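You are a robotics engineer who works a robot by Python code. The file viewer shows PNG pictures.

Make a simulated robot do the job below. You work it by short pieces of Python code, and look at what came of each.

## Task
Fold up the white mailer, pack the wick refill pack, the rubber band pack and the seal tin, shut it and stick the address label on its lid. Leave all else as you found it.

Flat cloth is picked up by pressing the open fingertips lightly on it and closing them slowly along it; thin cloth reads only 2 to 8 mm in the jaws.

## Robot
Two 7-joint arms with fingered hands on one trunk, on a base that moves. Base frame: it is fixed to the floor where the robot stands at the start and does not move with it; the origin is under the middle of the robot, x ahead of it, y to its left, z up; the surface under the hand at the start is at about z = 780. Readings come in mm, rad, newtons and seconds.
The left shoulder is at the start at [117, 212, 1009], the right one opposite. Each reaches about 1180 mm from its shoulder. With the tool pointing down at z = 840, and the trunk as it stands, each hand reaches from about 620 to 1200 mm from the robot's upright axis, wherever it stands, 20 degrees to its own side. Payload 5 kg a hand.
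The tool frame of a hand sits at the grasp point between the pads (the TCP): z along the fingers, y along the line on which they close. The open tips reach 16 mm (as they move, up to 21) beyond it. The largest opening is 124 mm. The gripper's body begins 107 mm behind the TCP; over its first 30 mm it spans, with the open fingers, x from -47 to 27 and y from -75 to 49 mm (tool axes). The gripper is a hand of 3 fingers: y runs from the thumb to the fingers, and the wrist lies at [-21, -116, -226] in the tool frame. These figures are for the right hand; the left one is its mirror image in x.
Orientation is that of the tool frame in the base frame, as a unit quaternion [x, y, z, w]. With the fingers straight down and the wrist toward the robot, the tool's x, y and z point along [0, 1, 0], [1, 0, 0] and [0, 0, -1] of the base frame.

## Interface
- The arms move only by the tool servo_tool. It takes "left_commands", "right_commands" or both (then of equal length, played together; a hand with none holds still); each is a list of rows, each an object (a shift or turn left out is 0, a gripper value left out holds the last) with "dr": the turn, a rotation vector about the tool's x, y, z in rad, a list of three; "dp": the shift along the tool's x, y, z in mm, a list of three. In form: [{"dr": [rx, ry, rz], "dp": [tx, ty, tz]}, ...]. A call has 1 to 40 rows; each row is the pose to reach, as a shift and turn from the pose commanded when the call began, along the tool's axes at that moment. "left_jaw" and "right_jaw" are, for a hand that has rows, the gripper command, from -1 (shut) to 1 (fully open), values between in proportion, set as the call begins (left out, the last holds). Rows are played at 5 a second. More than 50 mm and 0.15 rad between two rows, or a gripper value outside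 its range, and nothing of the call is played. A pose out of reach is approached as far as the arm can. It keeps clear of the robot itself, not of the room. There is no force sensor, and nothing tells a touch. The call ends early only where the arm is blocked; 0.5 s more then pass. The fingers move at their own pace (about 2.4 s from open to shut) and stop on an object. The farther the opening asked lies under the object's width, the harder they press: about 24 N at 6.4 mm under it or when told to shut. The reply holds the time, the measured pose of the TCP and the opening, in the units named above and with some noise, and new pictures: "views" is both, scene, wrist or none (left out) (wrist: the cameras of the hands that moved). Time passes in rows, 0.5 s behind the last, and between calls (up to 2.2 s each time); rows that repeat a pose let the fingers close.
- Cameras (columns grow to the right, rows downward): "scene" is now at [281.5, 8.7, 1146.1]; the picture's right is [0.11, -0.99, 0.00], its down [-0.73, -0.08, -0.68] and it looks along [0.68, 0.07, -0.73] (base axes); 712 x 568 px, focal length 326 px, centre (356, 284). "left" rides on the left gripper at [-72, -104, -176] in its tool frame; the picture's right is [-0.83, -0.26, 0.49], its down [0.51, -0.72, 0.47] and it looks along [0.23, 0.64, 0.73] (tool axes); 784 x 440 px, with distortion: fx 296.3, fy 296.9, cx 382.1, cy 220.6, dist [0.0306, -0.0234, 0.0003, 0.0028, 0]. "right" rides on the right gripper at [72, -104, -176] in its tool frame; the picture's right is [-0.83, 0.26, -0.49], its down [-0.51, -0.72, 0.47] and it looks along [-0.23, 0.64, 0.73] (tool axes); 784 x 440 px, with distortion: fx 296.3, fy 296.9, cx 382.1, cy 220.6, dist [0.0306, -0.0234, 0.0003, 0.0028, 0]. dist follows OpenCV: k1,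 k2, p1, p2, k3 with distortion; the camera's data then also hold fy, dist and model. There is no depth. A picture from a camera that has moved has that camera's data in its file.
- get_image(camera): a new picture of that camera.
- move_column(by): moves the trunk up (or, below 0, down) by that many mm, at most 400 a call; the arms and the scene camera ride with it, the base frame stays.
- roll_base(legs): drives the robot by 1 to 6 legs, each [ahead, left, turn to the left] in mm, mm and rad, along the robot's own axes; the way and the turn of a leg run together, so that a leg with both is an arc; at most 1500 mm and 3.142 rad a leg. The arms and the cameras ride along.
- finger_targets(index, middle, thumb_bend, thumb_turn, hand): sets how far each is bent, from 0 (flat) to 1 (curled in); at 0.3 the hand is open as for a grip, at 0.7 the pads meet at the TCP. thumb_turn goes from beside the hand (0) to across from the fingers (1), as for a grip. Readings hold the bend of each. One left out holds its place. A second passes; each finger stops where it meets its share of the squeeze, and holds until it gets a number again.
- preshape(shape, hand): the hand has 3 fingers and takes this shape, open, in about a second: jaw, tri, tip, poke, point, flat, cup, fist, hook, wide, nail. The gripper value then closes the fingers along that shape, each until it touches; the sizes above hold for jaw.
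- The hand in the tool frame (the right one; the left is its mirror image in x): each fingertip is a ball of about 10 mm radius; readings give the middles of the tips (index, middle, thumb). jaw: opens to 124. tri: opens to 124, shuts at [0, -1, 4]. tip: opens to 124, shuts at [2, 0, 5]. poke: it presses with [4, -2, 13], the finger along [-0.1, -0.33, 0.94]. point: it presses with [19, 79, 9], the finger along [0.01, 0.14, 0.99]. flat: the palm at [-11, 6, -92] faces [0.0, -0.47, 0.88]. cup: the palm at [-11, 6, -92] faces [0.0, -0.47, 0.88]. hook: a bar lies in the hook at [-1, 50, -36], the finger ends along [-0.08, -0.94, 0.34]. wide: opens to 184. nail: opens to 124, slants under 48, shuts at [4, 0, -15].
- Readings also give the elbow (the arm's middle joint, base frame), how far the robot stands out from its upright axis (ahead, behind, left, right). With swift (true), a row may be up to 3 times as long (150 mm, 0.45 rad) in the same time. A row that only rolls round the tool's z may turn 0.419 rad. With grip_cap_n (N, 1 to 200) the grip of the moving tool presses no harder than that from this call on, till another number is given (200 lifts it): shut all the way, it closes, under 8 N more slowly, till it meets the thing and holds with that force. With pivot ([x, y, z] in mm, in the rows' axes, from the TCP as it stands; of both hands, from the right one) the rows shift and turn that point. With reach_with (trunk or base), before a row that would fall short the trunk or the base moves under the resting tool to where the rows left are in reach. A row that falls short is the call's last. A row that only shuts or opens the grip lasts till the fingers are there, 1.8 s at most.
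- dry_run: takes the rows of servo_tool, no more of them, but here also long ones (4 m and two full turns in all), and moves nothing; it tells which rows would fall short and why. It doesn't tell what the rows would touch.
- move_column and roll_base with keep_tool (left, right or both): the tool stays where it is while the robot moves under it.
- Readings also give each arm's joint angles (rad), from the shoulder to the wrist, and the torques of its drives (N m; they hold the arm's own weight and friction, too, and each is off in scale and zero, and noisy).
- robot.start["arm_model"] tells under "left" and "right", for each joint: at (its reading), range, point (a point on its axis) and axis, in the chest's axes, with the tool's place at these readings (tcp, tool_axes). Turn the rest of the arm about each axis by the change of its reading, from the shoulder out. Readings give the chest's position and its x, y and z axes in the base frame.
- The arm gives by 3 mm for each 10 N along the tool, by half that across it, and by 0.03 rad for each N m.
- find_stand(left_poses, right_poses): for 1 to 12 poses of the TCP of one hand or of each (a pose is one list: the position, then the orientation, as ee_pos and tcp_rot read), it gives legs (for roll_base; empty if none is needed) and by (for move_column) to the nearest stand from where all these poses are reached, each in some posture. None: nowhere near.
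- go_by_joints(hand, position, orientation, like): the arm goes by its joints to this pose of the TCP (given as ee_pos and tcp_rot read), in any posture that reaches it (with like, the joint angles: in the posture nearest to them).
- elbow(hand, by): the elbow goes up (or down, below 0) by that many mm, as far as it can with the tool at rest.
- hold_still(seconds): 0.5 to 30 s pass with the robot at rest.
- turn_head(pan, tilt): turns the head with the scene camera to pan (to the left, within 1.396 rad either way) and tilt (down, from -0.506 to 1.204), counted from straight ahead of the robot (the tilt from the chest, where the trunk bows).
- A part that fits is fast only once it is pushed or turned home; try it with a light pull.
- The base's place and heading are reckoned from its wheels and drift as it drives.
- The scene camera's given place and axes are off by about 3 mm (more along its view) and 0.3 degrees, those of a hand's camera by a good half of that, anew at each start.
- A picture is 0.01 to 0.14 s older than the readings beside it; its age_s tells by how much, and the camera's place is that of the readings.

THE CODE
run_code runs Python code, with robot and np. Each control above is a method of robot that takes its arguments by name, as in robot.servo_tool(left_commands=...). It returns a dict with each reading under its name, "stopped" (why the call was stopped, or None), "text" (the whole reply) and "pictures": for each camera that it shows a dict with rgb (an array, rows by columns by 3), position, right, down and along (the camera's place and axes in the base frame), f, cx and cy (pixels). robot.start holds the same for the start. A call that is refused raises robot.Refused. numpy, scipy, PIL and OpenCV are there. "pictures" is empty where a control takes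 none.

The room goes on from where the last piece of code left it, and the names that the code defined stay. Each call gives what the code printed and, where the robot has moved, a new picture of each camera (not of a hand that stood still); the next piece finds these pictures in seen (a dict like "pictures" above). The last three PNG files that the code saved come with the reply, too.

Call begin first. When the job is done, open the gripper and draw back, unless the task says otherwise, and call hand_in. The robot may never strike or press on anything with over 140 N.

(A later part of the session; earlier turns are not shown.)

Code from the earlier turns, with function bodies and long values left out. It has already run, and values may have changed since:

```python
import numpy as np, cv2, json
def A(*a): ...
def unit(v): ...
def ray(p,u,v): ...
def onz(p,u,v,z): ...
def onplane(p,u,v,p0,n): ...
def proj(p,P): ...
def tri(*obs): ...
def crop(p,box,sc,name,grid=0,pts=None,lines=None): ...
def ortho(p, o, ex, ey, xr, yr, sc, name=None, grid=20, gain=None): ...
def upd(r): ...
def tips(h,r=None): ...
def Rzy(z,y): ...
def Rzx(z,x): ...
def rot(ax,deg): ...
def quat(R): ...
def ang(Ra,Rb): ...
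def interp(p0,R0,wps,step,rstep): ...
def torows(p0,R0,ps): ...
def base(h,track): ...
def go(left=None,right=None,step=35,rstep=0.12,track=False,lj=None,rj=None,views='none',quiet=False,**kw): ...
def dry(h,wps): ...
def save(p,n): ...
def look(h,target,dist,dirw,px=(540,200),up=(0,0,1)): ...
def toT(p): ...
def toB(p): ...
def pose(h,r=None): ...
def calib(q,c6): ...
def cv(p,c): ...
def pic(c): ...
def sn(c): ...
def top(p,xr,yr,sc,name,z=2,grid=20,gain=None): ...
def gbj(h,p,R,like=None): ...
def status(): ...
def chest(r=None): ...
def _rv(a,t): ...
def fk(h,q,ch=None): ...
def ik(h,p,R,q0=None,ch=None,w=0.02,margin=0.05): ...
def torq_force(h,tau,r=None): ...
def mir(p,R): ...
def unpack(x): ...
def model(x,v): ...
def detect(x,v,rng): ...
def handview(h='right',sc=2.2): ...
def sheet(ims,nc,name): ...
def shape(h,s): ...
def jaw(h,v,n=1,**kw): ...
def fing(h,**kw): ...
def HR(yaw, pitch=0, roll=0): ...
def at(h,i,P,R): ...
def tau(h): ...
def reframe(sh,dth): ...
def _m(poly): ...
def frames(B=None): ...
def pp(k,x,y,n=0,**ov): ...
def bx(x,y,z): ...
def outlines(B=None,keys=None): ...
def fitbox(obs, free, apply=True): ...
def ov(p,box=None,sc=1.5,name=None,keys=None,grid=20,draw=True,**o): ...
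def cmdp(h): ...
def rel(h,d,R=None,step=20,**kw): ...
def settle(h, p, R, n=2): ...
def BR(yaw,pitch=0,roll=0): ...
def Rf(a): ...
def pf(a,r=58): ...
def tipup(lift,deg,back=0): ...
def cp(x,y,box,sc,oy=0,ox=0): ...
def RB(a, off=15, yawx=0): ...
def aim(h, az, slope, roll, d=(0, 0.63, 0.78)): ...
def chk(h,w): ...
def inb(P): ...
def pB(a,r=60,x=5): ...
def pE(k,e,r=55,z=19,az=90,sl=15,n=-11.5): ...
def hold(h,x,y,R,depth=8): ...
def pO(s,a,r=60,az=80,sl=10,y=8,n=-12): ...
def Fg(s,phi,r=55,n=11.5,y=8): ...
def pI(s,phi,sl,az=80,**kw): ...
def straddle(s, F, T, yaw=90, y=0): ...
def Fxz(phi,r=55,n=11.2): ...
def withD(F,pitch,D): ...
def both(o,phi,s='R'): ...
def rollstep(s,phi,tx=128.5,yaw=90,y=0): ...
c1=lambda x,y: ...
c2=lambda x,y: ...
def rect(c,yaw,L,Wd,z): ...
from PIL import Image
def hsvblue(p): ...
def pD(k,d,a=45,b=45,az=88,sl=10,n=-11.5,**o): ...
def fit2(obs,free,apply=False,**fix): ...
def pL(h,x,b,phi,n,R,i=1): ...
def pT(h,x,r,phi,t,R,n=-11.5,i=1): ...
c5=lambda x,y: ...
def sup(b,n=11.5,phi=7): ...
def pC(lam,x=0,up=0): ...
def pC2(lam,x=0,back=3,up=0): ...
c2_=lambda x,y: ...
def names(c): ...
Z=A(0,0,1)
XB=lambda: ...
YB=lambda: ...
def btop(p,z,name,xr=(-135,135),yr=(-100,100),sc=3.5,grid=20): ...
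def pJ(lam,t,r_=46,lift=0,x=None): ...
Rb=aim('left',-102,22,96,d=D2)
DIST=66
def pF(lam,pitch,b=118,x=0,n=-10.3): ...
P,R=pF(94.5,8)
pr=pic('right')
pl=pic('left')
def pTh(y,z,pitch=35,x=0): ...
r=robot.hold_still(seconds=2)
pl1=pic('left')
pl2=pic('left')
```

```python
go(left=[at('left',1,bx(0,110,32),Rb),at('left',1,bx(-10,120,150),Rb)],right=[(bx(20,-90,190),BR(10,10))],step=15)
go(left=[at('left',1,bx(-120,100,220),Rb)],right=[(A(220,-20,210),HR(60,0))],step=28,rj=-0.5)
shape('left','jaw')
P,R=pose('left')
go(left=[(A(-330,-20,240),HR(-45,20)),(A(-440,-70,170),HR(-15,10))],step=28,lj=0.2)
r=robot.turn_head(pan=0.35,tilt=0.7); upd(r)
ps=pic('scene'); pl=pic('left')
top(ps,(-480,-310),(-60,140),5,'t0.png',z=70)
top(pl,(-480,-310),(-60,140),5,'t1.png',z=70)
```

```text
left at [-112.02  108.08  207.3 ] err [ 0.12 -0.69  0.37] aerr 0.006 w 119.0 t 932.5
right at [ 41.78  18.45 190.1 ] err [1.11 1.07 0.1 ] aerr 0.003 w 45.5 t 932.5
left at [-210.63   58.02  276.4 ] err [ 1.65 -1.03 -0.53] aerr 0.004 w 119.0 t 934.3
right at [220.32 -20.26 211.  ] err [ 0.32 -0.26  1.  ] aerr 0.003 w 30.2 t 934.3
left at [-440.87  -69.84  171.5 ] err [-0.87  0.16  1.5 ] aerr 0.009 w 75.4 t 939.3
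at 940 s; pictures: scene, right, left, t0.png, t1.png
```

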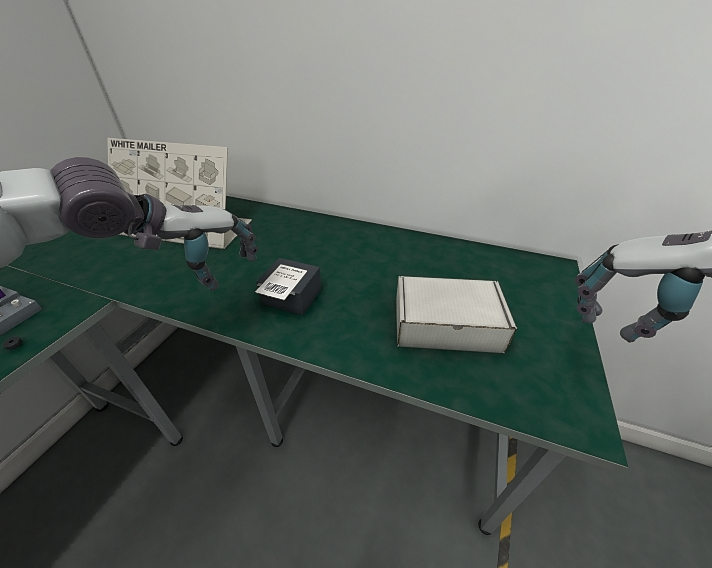

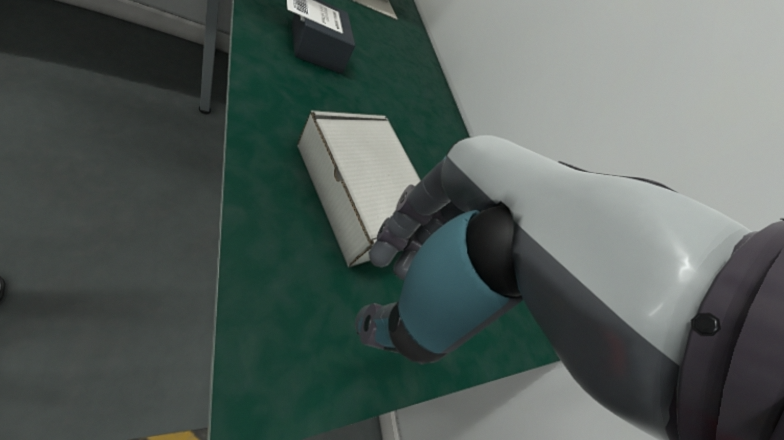

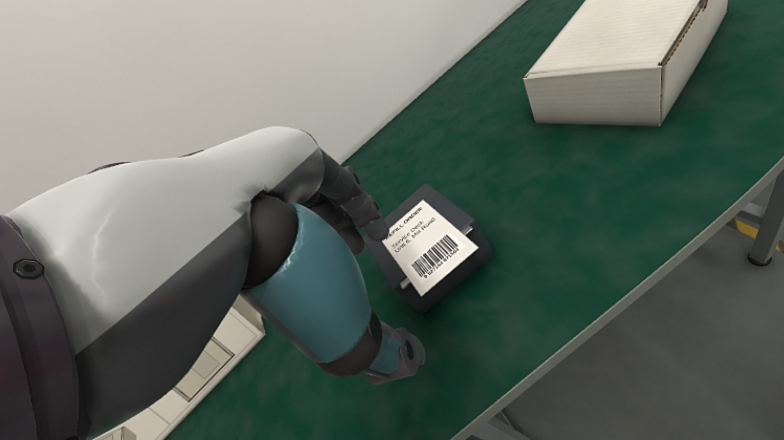

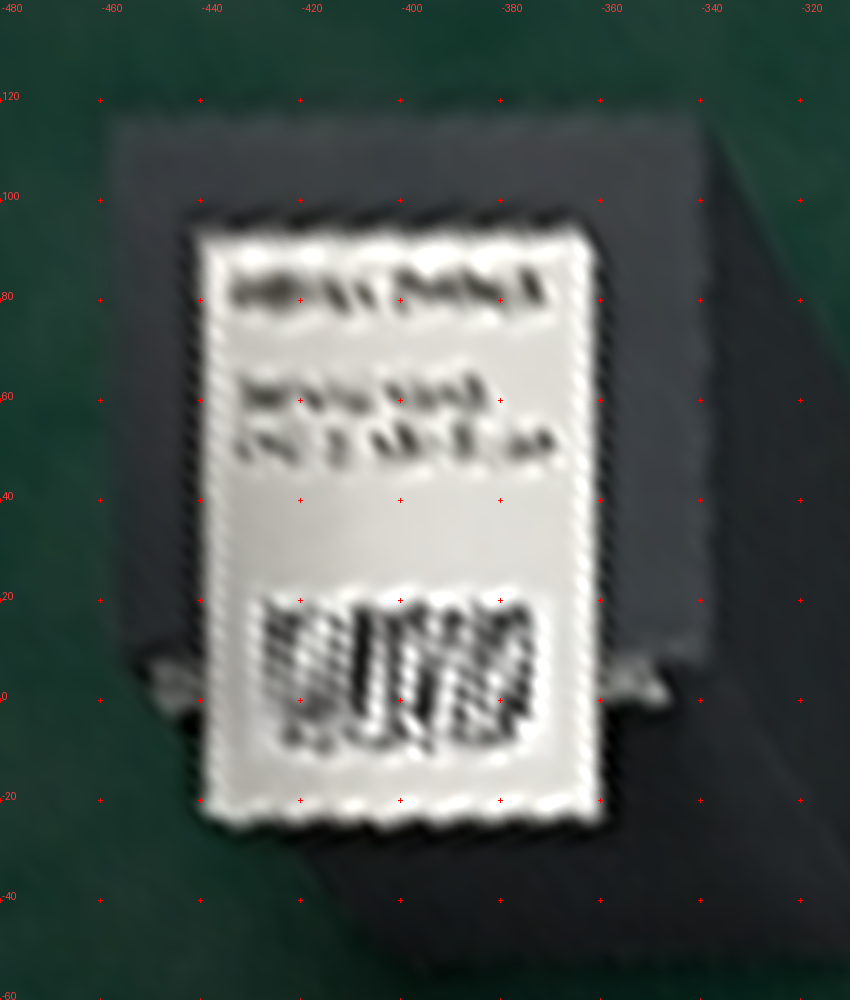

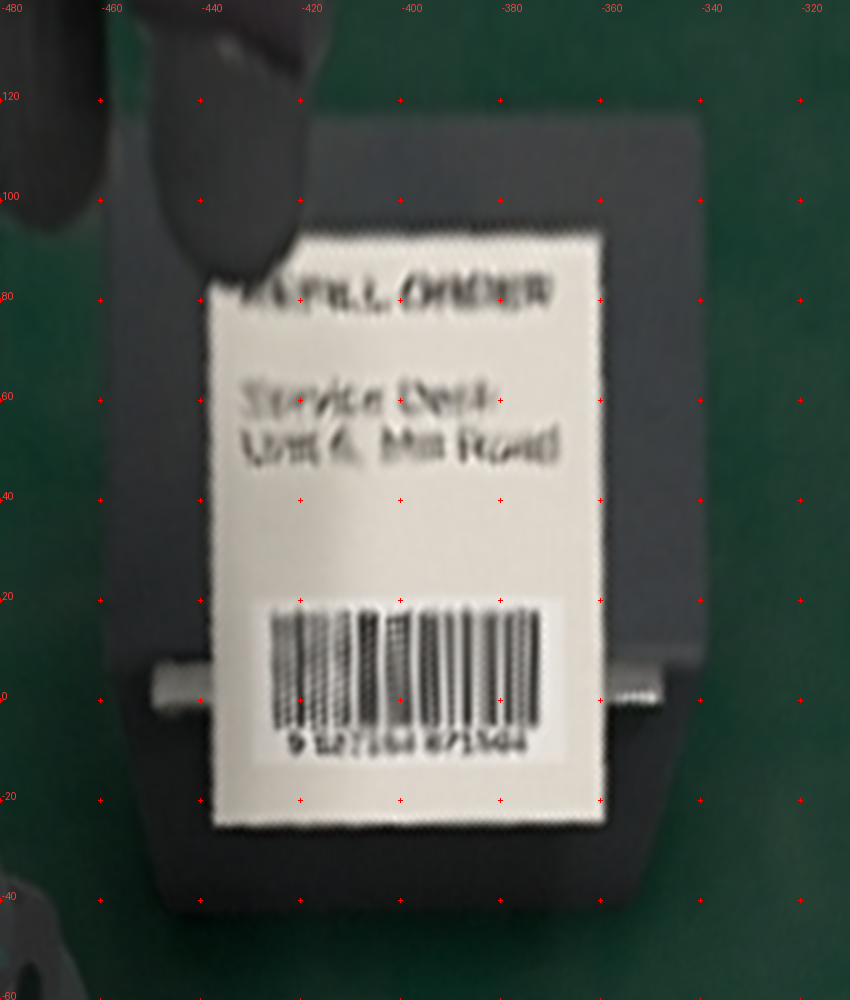

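```python
r=robot.turn_head(pan=0.15,tilt=0.7); upd(r)
Rg=HR(0,82)
print(Rg.round(2))
Pg=A(-398.7,-14,70)
def tcp_for(Ppinch,R): return Ppinch-4.5*R[:,2]
chk('left',[(A(-420,-80,140),HR(-8,45)),(tcp_for(Pg+A(0,-60,0),Rg),Rg),(tcp_for(Pg,Rg),Rg),(tcp_for(Pg+A(0,-40,80),Rg),Rg),
   (A(-200,0,170),HR(5,75)),(tcp_for(bx(0,-47,114),BR(0,70)),BR(0,70))])
```

```text
[[-1.    0.    0.  ]
 [ 0.    0.14  0.99]
 [ 0.    0.99 -0.14]]
[ 1.32  1.7  -1.37  2.26 -0.86 -0.6   2.27] e 0.1 0.0 elb [-679. -642.  437.] wr [-475. -316.  218.] cam [-376. -286.  191.] tips [[-407.0, -45.0, 169.0], [-430.0, -42.0, 169.0], [-424.0, -110.0, 103.0]]
[ 1.08  1.32 -1.48  1.97 -1.52 -1.45  2.49] e 0.0 0.0 elb [-656. -546.  285.] wr [-420. -318.  -13.] cam [-327. -267.   -8.] tips [[-390.0, -67.0, 116.0], [-414.0, -67.0, 116.0], [-399.0, -81.0, 23.0]]
[ 1.14  1.25 -1.45  1.87 -1.48 -1.37  2.51] e 0.0 0.0 elb [-644. -519.  266.] wr [-420. -258.  -13.] cam [-327. -207.   -8.] tips [[-390.0, -7.0, 116.0], [-414.0, -7.0, 116.0], [-399.0, -21.0, 23.0]]
[ 1.16  1.41 -1.43  2.09 -1.43 -1.35  2.45] e 0.0 0.0 elb [-667. -558.  327.] wr [-420. -298.   67.] cam [-327. -247.   72.] tips [[-390.0, -47.0, 196.0], [-414.0, -47.0, 196.0], [-399.0, -61.0, 103.0]]
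[ 1.29  1.02 -1.41  2.21 -1.09 -1.38  1.84] e 0.0 0.0 elb [-592. -430.  216.] wr [-200. -249.  117.] cam [-111. -190.  115.] tips [[-193.0, 18.0, 213.0], [-217.0, 15.0, 213.0], [-199.0, -8.0, 123.0]]
[ 1.29  0.43 -1.41  1.89 -1.05 -1.65  1.51] e 0.0 0.0 elb [-369. -309.   94.] wr [  60. -198.   84.] cam [ 136. -124.   78.] tips [[13.0, 71.0, 157.0], [-10.0, 64.0, 157.0], [14.0, 38.0, 69.0]]
every row is in reach
at 942 s; pictures: scene
```

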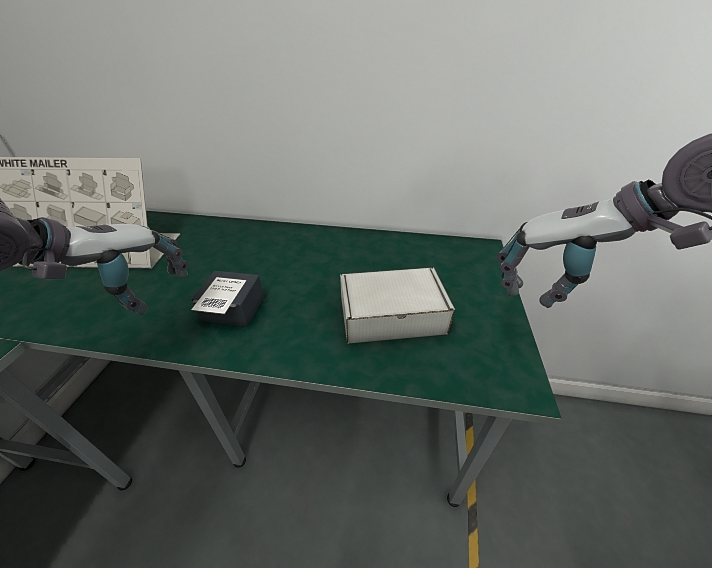

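```python
am=robot.start['arm_model']['left']
try:
    print([j['range'] for j in (am['joints'] if 'joints' in am else am)])
except Exception as e:
    print(am)
status()
w=[(A(-425,-85,160),HR(-10,30)),(A(-415,-85,140),HR(-5,55)),(tcp_for(Pg+A(0,-70,40),Rg),Rg)]
print(dry('left',w))
go(left=w,lj=-0.45,step=15,rstep=0.07)
status()
```

```text
{'at': [1.81095, 1.00671, -0.28344, 2.07677, 1.22103, -2.0101, 0.64071], 'range': [[-1.15192, 2.96706], [-0.40143, 2.56563], [-2.56563, 2.56563], [0.03491, 2.51327], [-2.86234, 2.86234], [-2.00713, 2.00713], [-3.00197, 3.00197]], 'point': [[20.0, 127.9, 0.0], [20.0, 211.7, 0.0], [94.5, 333.0, 18.2], [268.5, 610.6, 96.3], [249.4, 558.2, 231.0], [174.2, 395.9, 472.2], [227.8, 395.9, 459.8]], 'axis': [[0.0, -1.0, 0.0], [-0.2378, 0.0, 0.9713], [-0.5194, -0.845, -0.1271], [0.8545, -0.5134, -0.0788], [0.2506, 0.5404, -0.8032], [-0.1345, -0.8022, -0.5817], [-0.9743, -0.0001, 0.2254]], 'slides': [False, False, False, False, False, False, False], 'tcp': [407.8, 374.6, 373.8], 'tool_axes': [[-0.0003, 1.0, -0.0008], [0.7663, 0.0007, 0.6424], [0.6424, -0.0004, -0.7663]]}
left [-440.61  -69.42  171.6 ] jaw [0.46, 0.46, 0.45, 0.99] q [1.297, 1.63, -0.892, 2.128, 1.243, -0.665, 0.408] elbow [-680.56 -612.7   431.6 ]
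  tips [[-420.8, -26.6, 174.3], [-443.9, -20.9, 175.0], [-452.3, -114.1, 158.9]]
right [220.18 -19.89 211.  ] jaw [0.6, 0.6, 0.6, 1.0] q [1.637, 1.049, -0.939, 1.965, 1.576, -1.232, -0.215] elbow [ 620.21 -372.54  315.9 ]
  tips [[194.9, -14.7, 205.9], [205.1, 5.6, 205.2], [242.6, -32.1, 206.8]]
every row is in reach
left fingertips at the last pose, as now bent (base frame): [[644.0, 207.0, 938.0], [653.0, 229.0, 939.0], [634.0, 219.0, 845.0]]
left at [-398.18  -88.7   110.1 ] err [ 0.52 -0.24 -0.53] aerr 0.007 w 32.6 t 946.0
left [-398.18  -88.7   110.1 ] jaw [0.59, 0.59, 0.6, 1.0] q [1.552, 1.374, -1.983, 2.065, -1.445, -1.529, 2.478] elbow [-662.42 -530.84  338.5 ]
  tips [[-391.1, -80.8, 134.8], [-412.9, -80.3, 136.8], [-398.3, -88.5, 82.4]]
right [218.82 -19.99 211.6 ] jaw [0.6, 0.6, 0.6, 1.0] q [1.635, 1.049, -0.939, 1.965, 1.576, -1.232, -0.215] elbow [ 620.08 -373.56  315.5 ]
  tips [[193.5, -14.8, 206.5], [203.7, 5.5, 205.8], [241.3, -32.2, 207.4]]
at 946 s; pictures: scene, left
```

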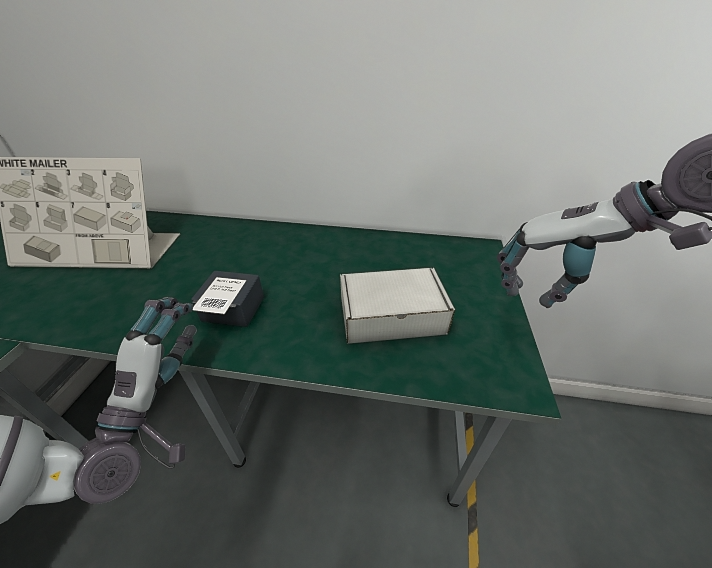

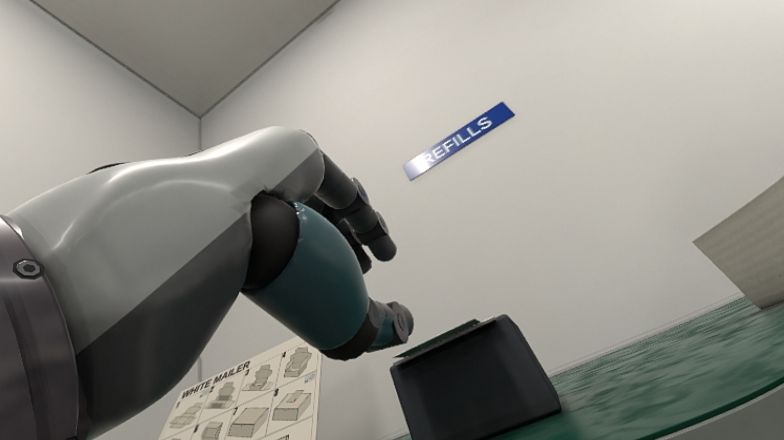

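```python
go(left=[(tcp_for(Pg+A(0,-50,0),Rg),Rg)],step=10)
settle('left',tcp_for(Pg+A(0,-45,0),Rg),Rg)
pl=pic('left')
LC=[A(-437.5,-24.5,70),A(-359,-24.5,70),A(-359.5,93.5,70),A(-438,93.5,70)]
uv=[np.array(proj(pl,q)).ravel()[:2] for q in LC]; print(np.round(uv,1))
import cv2
bx_=(350,210,530,360); sc=6
im=np.array(Image.fromarray(pl['rgb']).crop(bx_).resize(((bx_[2]-bx_[0])*sc,(bx_[3]-bx_[1])*sc),Image.LANCZOS))
im=np.clip((im/255.)**0.6*255,0,255).astype(np.uint8).copy()
for u,v in uv: cv2.drawMarker(im,(int((u+0.5-bx_[0])*sc),int((v+0.5-bx_[1])*sc)),(255,0,0),cv2.MARKER_CROSS,14,1)
Image.fromarray(im).save('a.png')
print(np.round(tips('left'),1).tolist())
```

```text
left at [-397.93  -67.53   71.4 ] err [0.77 0.93 0.77] aerr 0.006 w 32.6 t 947.4
[[364.4 312.9]
 [445.5 269.7]
 [474.5 294.8]
 [414.  324.8]]
[[-391.5, -56.4, 94.2], [-414.3, -55.5, 95.5], [-399.2, -64.2, 41.9]]
at 948 s; pictures: scene, left, a.png
```

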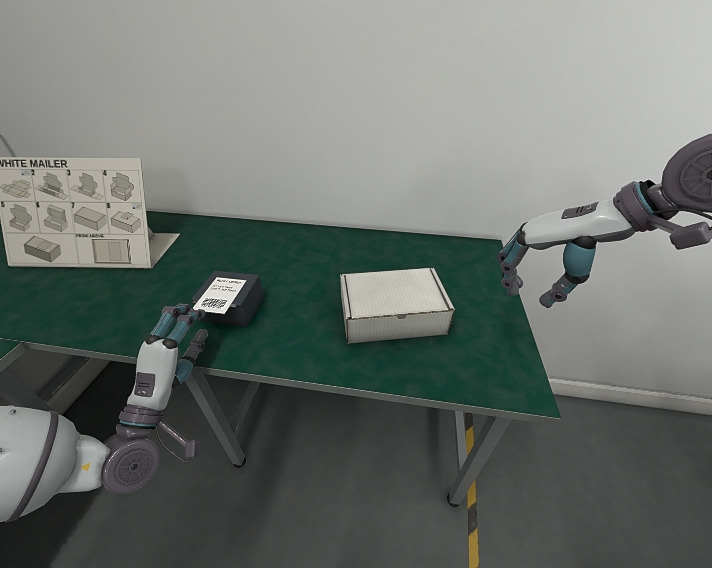

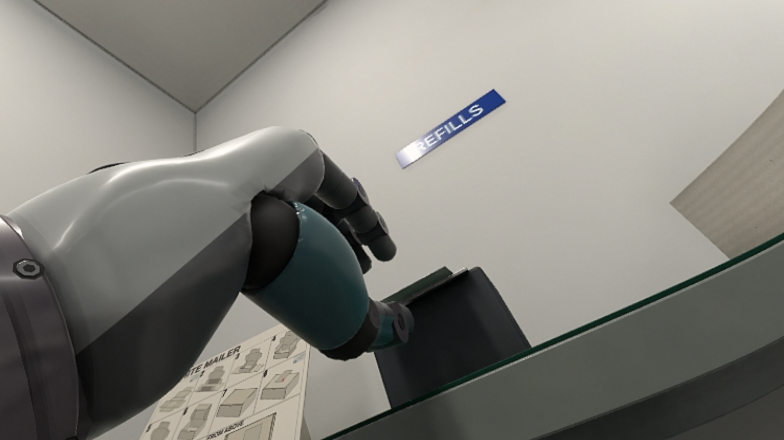

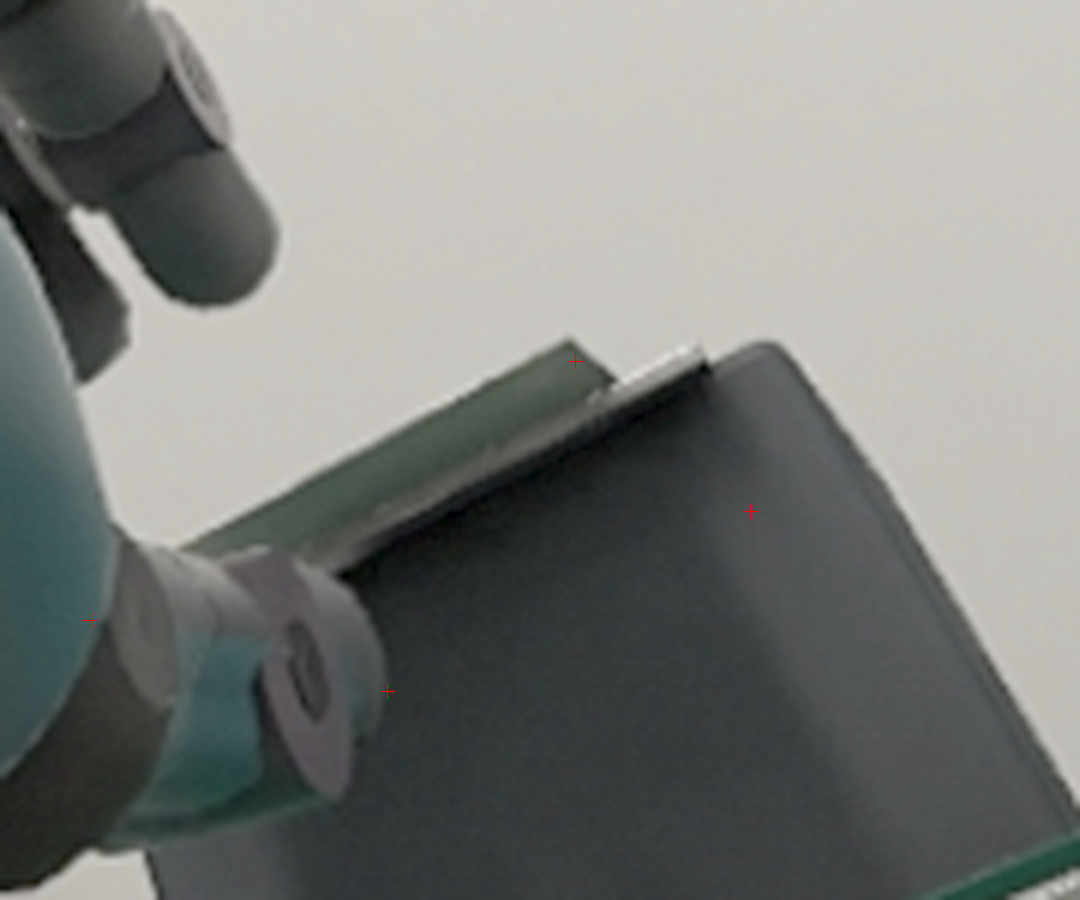

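```python
Rg=HR(0,87)
Pg=A(-397.5,-15,72)
go(left=[(tcp_for(Pg+A(0,-42,0),Rg),Rg)],lj=-0.6,step=10,rstep=0.03)
settle('left',tcp_for(Pg+A(0,-30,0),Rg),Rg)
print(np.round(tips('left'),1).tolist())
go(left=[(tcp_for(Pg,Rg),Rg)],step=4)
settle('left',tcp_for(Pg,Rg),Rg)
print(np.round(tips('left'),1).tolist(),np.round(tau('left'),1))
def bright(p,box,sc,name,g=0.6):
    im=np.array(Image.fromarray(p['rgb']).crop(box).resize((int((box[2]-box[0])*sc),int((box[3]-box[1])*sc)),Image.LANCZOS))
    Image.fromarray(np.clip((im/255.)**g*255,0,255).astype(np.uint8)).save(name)
pl=pic('left'); bright(pl,(310,190,510,370),5.5,'a.png')
ps=pic('scene'); bright(ps,(150,255,280,365),8,'b.png',0.8)
```

```text
left at [-397.56  -61.37   73.  ] err [-0.06  0.13  0.76] aerr 0.009 w 25.0 t 949.4
[[-389.0, -43.3, 93.6], [-412.9, -43.2, 93.6], [-397.2, -47.7, 48.2]]
left at [-397.67  -21.85   70.8 ] err [-0.17 -2.36 -1.44] aerr 0.005 w 25.7 t 952.8
[[-388.4, -12.7, 92.9], [-412.3, -12.6, 93.0], [-396.9, -17.1, 47.5]] [23.3 16.3 12.3  5.3 -0.7 -1.2  0.4]
at 954 s; pictures: scene, left, a.png, b.png
```

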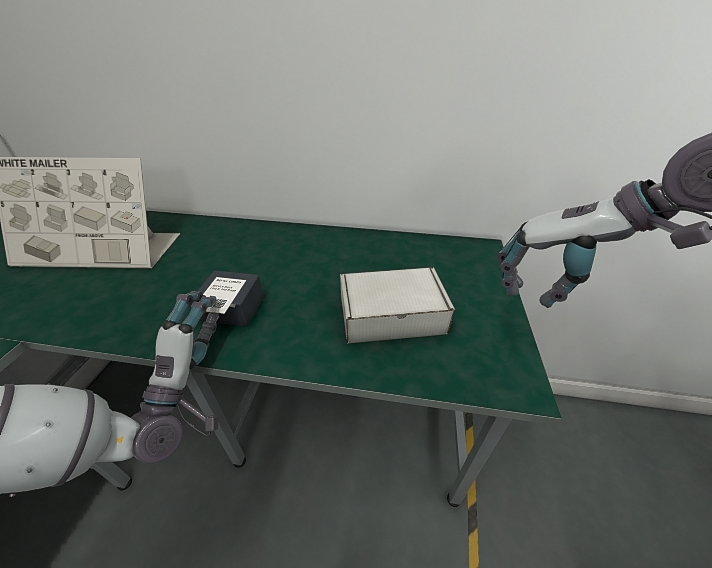

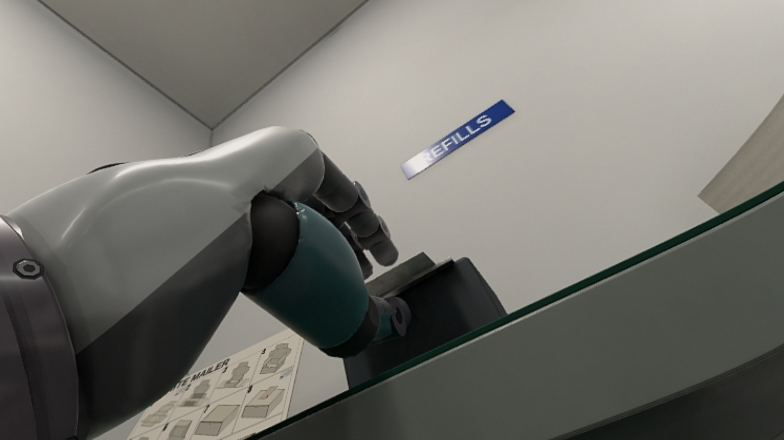

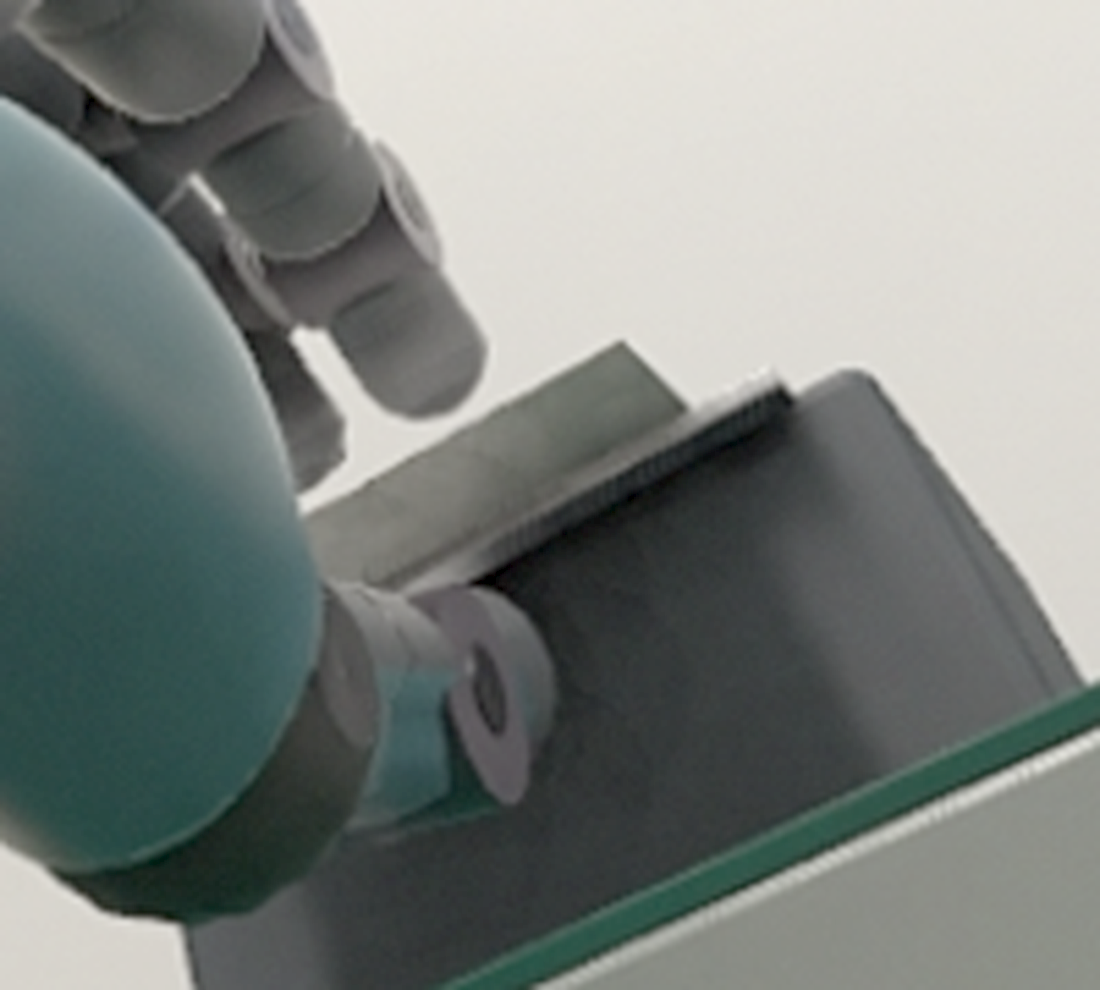

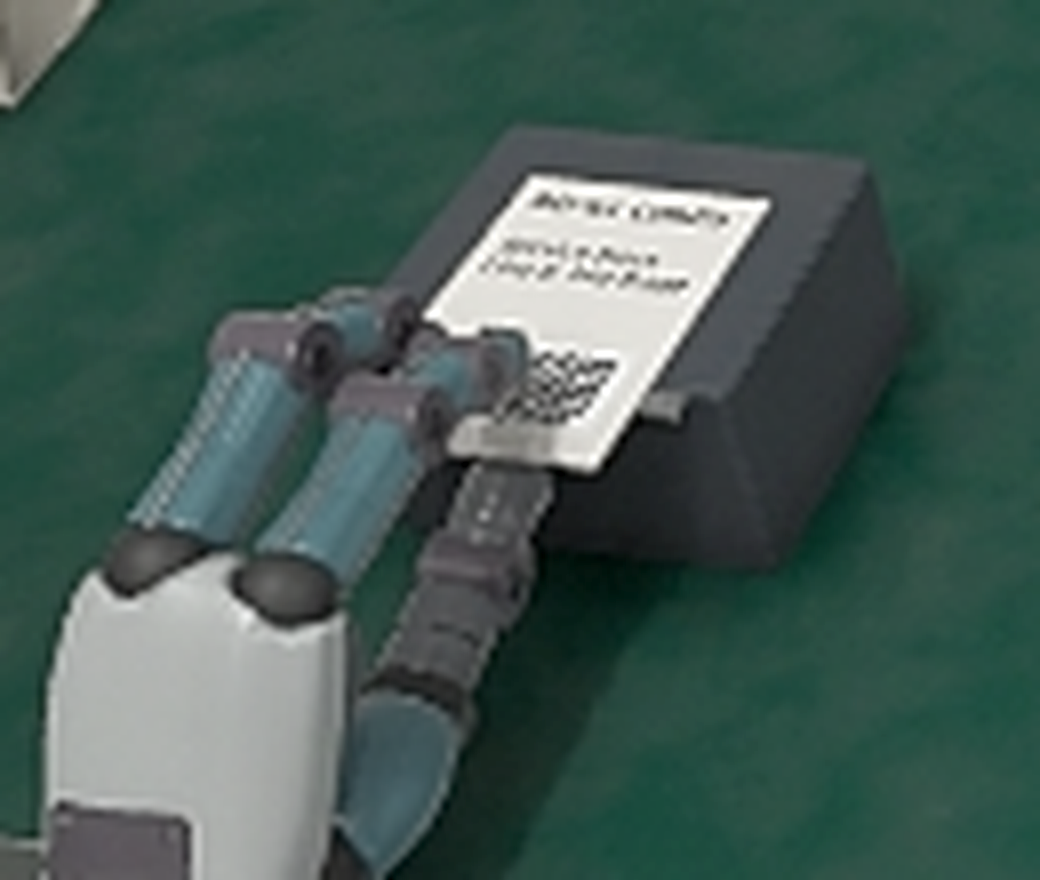

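```python
Pg=A(-397.5,-13,72.5)
go(left=[(tcp_for(Pg,Rg),Rg)],step=4)
print(np.round(tips('left'),1).tolist())
jaw('left',-1,2,grip_cap_n=12)
print(np.round(tips('left'),1).tolist(),np.round(tau('left'),1)); status()
pl=pic('left'); bright(pl,(310,190,510,370),5.5,'a.png')
ps=pic('scene'); bright(ps,(150,255,280,365),8,'b.png',0.8)
```

```text
left at [-398.1   -18.58   73.7 ] err [-0.6  -1.09  0.96] aerr 0.007 w 25.7 t 954.3
[[-389.7, -12.4, 95.4], [-413.6, -12.5, 95.4], [-397.8, -16.8, 50.0]]
[[-389.7, -13.6, 80.8], [-414.3, -13.1, 82.5], [-397.8, -16.1, 64.2]] [23.1 16.  12.5  4.4 -0.9 -1.   0.4]
left [-398.08  -18.36   74.1 ] jaw [0.7, 0.7, 0.69, 1.0] q [1.552, 1.192, -1.969, 1.824, -1.421, -1.606, 2.548] elbow [-635.39 -456.54  293.7 ]
  tips [[-389.7, -13.6, 80.8], [-414.3, -13.1, 82.5], [-397.8, -16.1, 64.2]]
right [219.78 -20.8  210.8 ] jaw [0.6, 0.6, 0.6, 1.0] q [1.637, 1.049, -0.939, 1.965, 1.578, -1.232, -0.215] elbow [ 621.23 -369.66  314.9 ]
  tips [[194.5, -15.6, 205.7], [204.7, 4.7, 205.0], [242.2, -33.0, 206.6]]
at 956 s; pictures: scene, left, a.png, b.png
```

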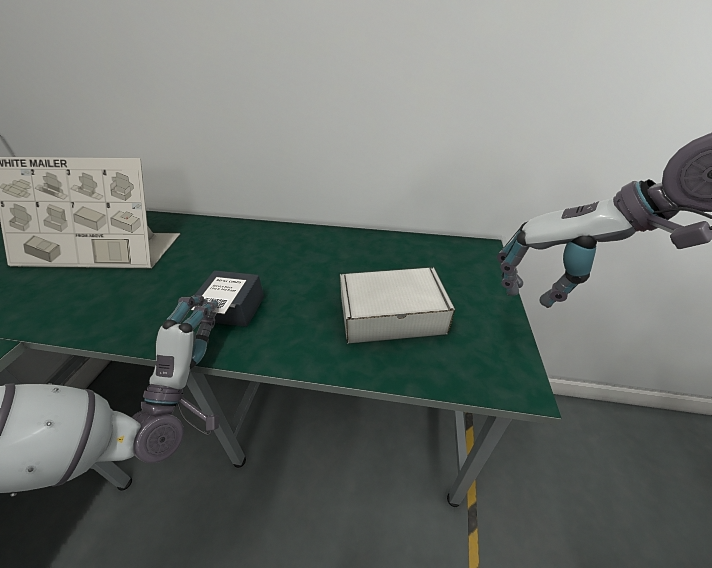

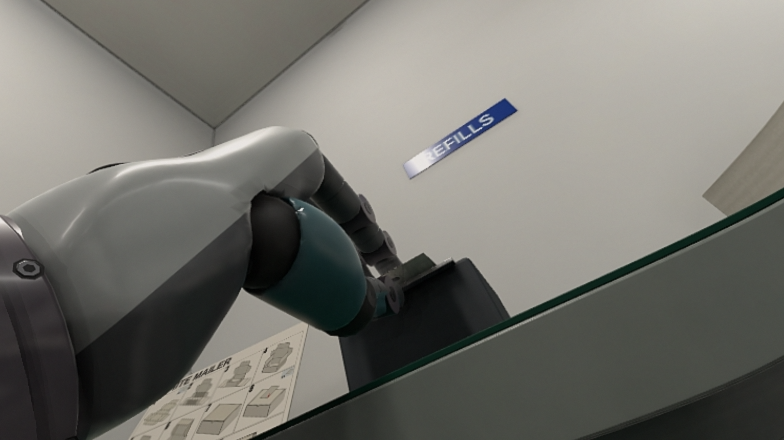

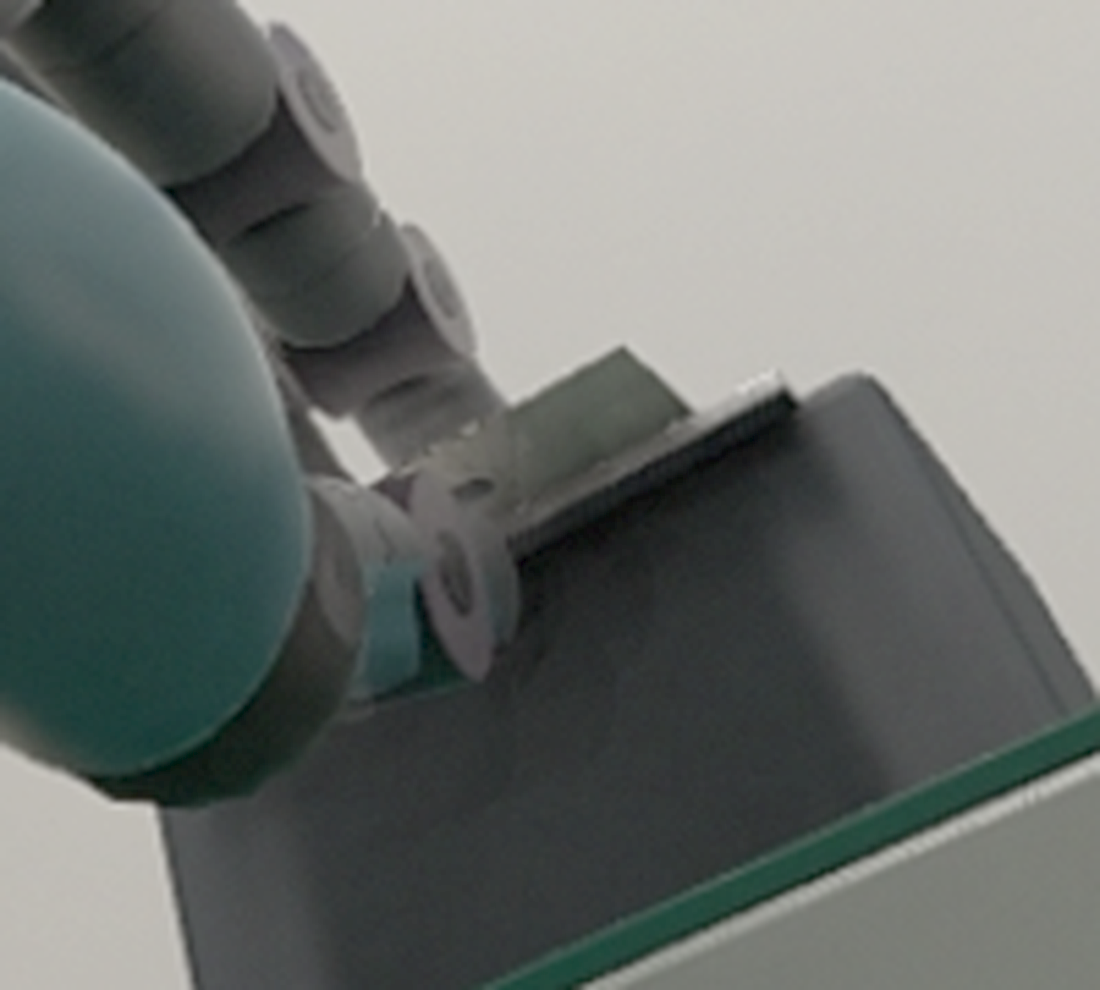

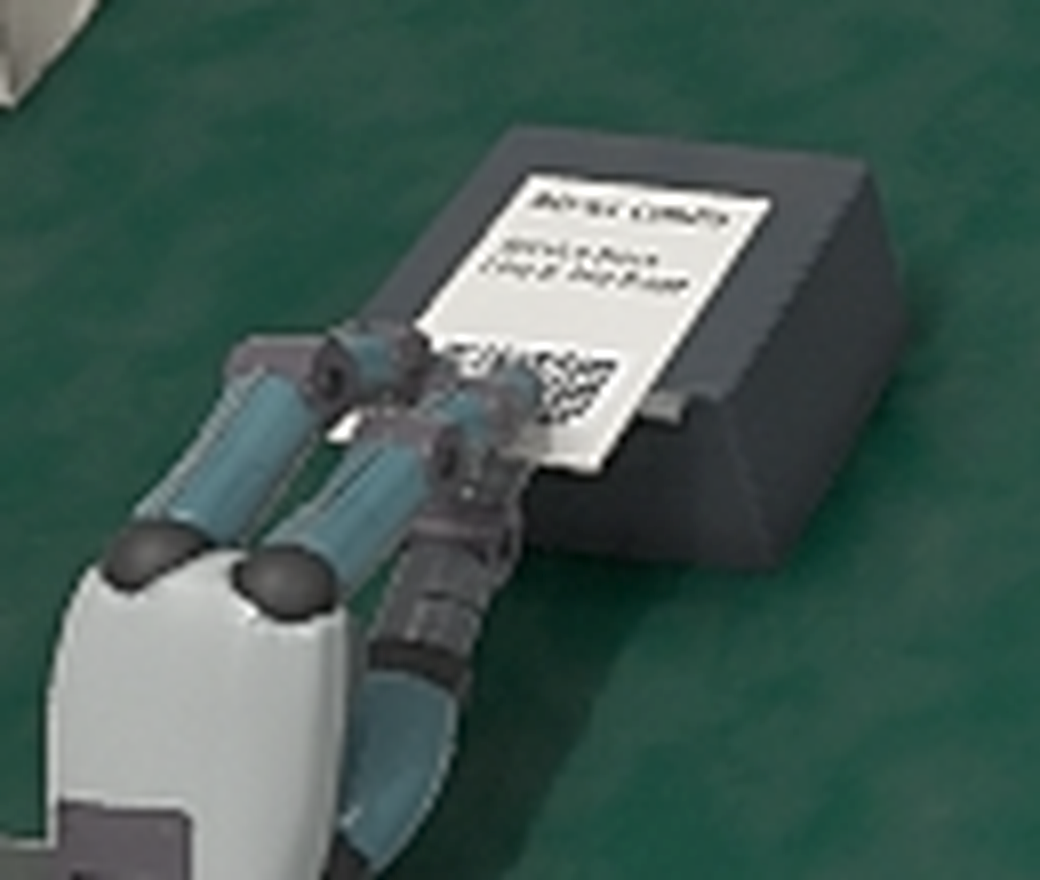

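```python
go(left=[(tcp_for(Pg+A(0,1,15),Rg),Rg)],step=2.5)
print(np.round(tips('left'),1).tolist(),np.round(tau('left'),1))
pl=pic('left'); bright(pl,(310,190,530,390),5,'a.png')
ps=pic('scene'); bright(ps,(150,245,280,365),8,'b.png',0.8)
pr=pic('right'); bright(pr,(230,0,400,100),6,'c.png',0.8)
```

```text
left at [-397.52  -15.67   86.7 ] err [-0.02  0.83 -1.04] aerr 0.010 w 0.2 t 957.9
[[-388.3, -11.3, 94.2], [-412.5, -10.1, 93.8], [-398.0, -14.0, 77.3]] [24.1 15.3 13.2  4.7 -0.8 -1.3  0.5]
at 958 s; pictures: scene, left, a.png, b.png, c.png
```

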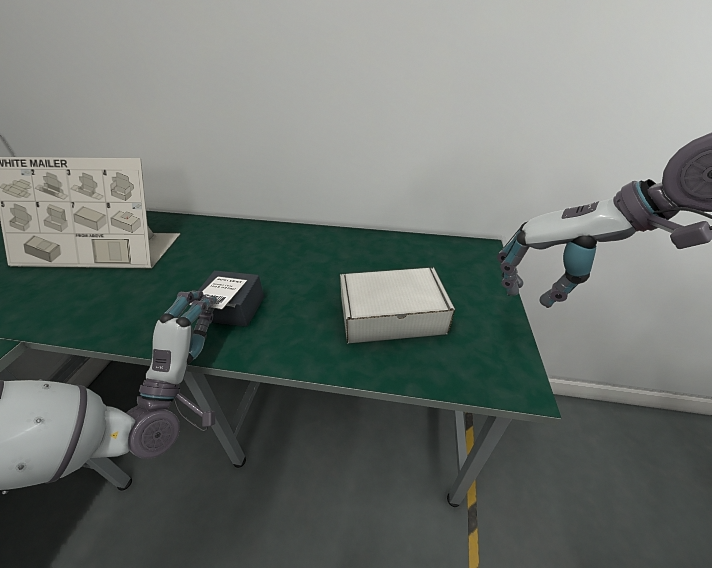

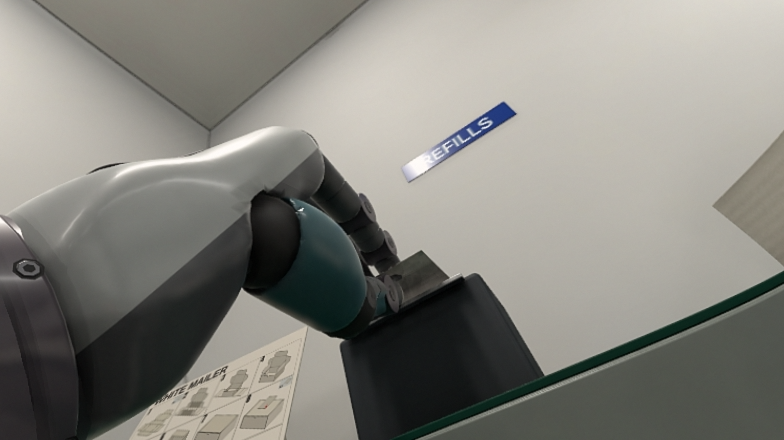

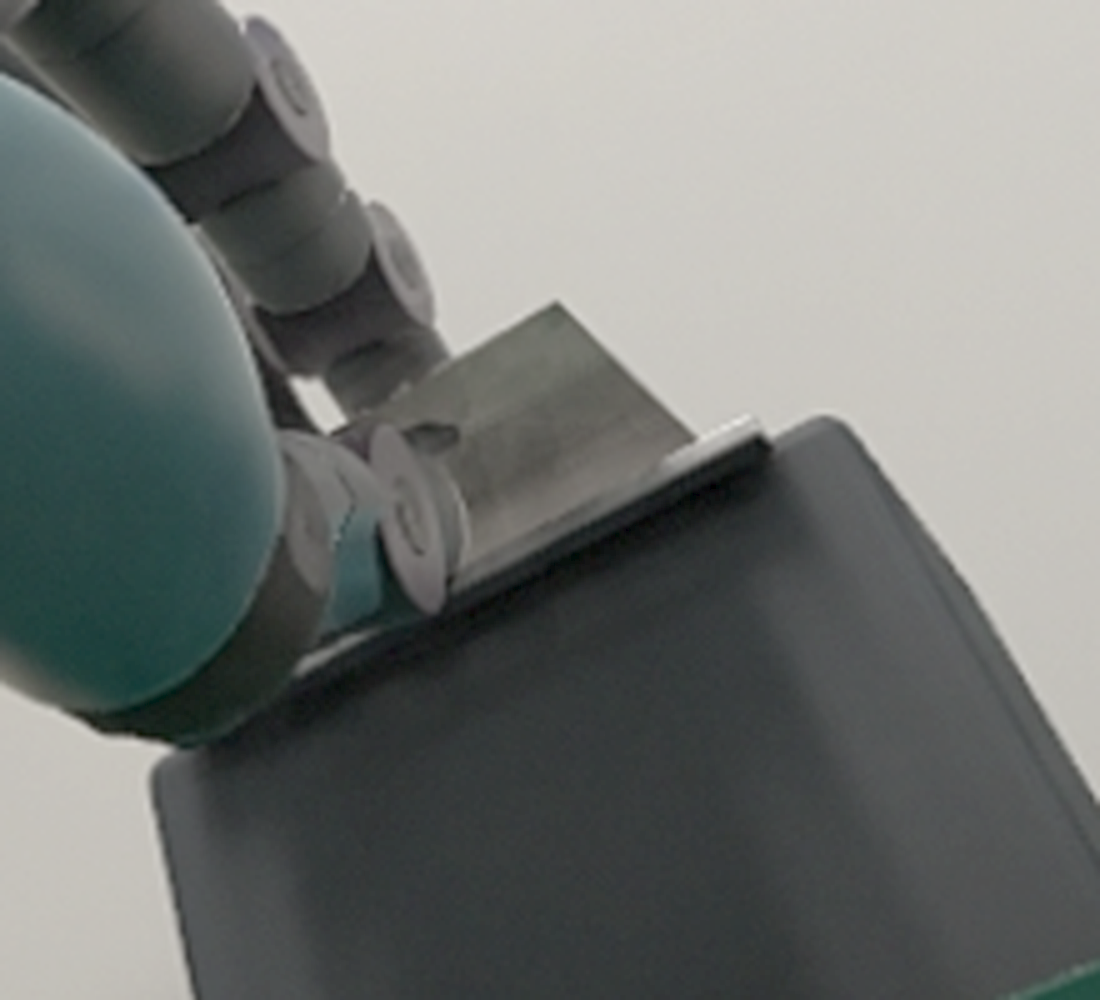

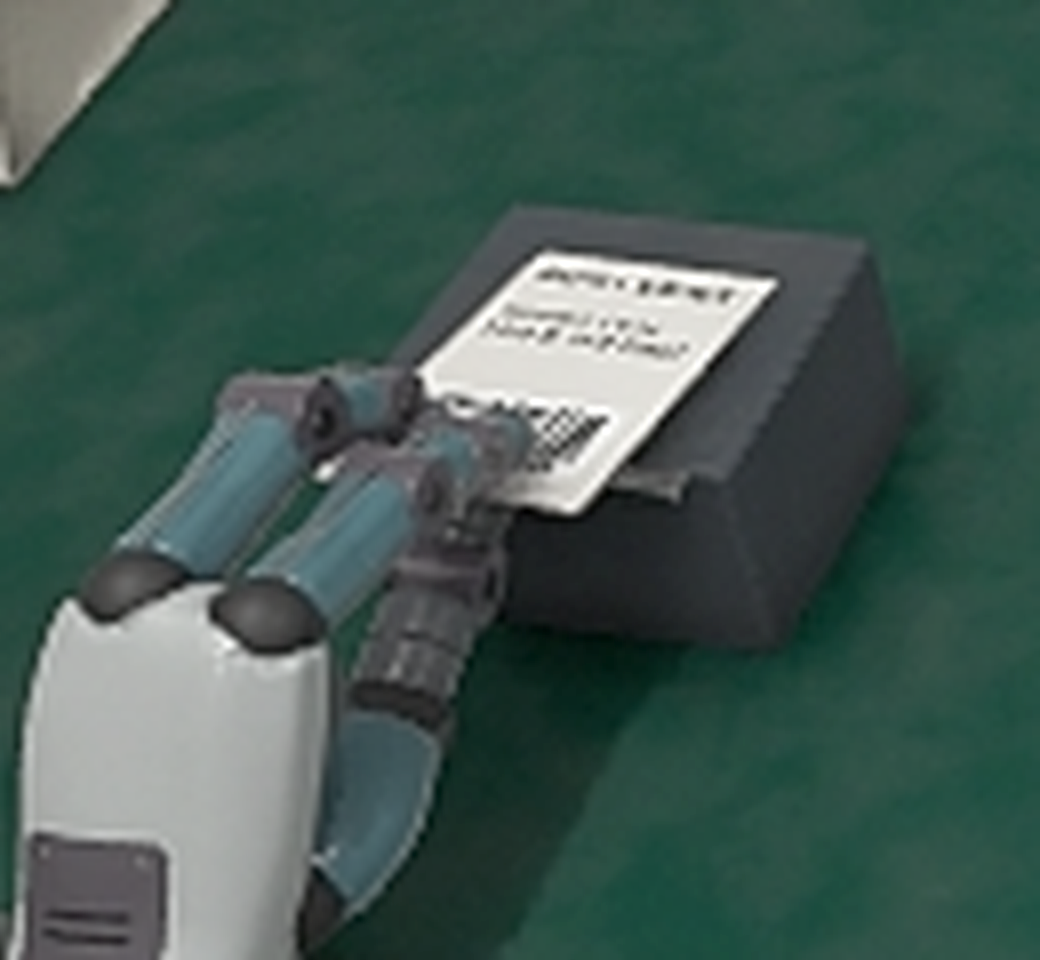

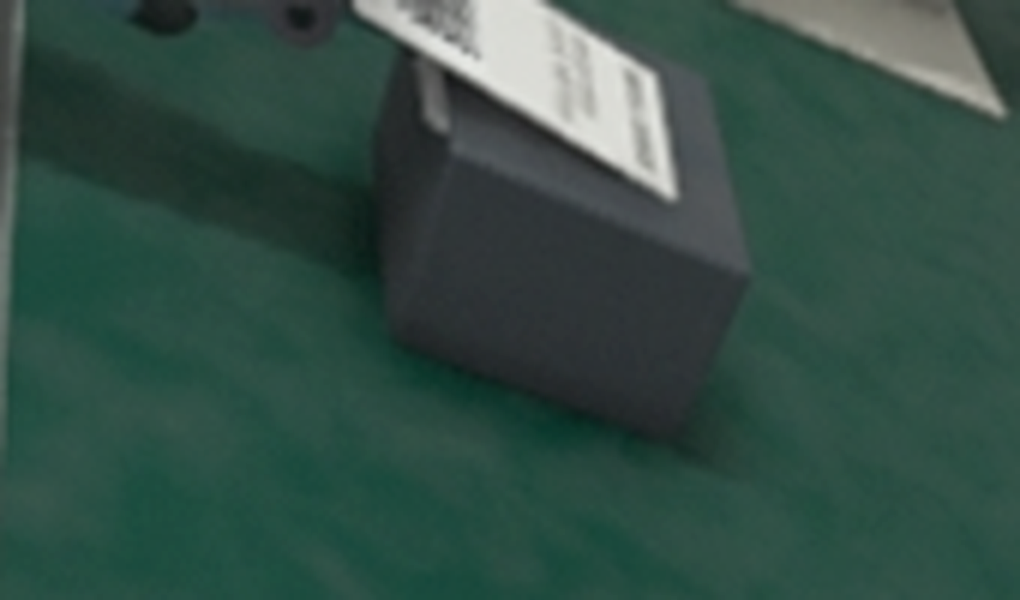

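```python
go(left=[(tcp_for(Pg+A(0,-3,45),Rg),Rg),(tcp_for(Pg+A(0,-10,95),Rg),Rg)],step=6)
r=robot.hold_still(seconds=0.6); upd(r)
print(np.round(tips('left'),1).tolist())
pl=pic('left'); bright(pl,(310,190,530,390),5,'a.png')
ps=pic('scene'); bright(ps,(130,215,280,345),7,'b.png',0.8)
```

```text
left at [-397.72  -29.07  167.7 ] err [-0.22 -1.58 -0.04] aerr 0.010 w 0.1 t 961.5
[[-388.6, -24.8, 175.2], [-412.8, -25.7, 174.3], [-397.5, -26.3, 158.6]]
at 962 s; pictures: scene, left, a.png, b.png
```

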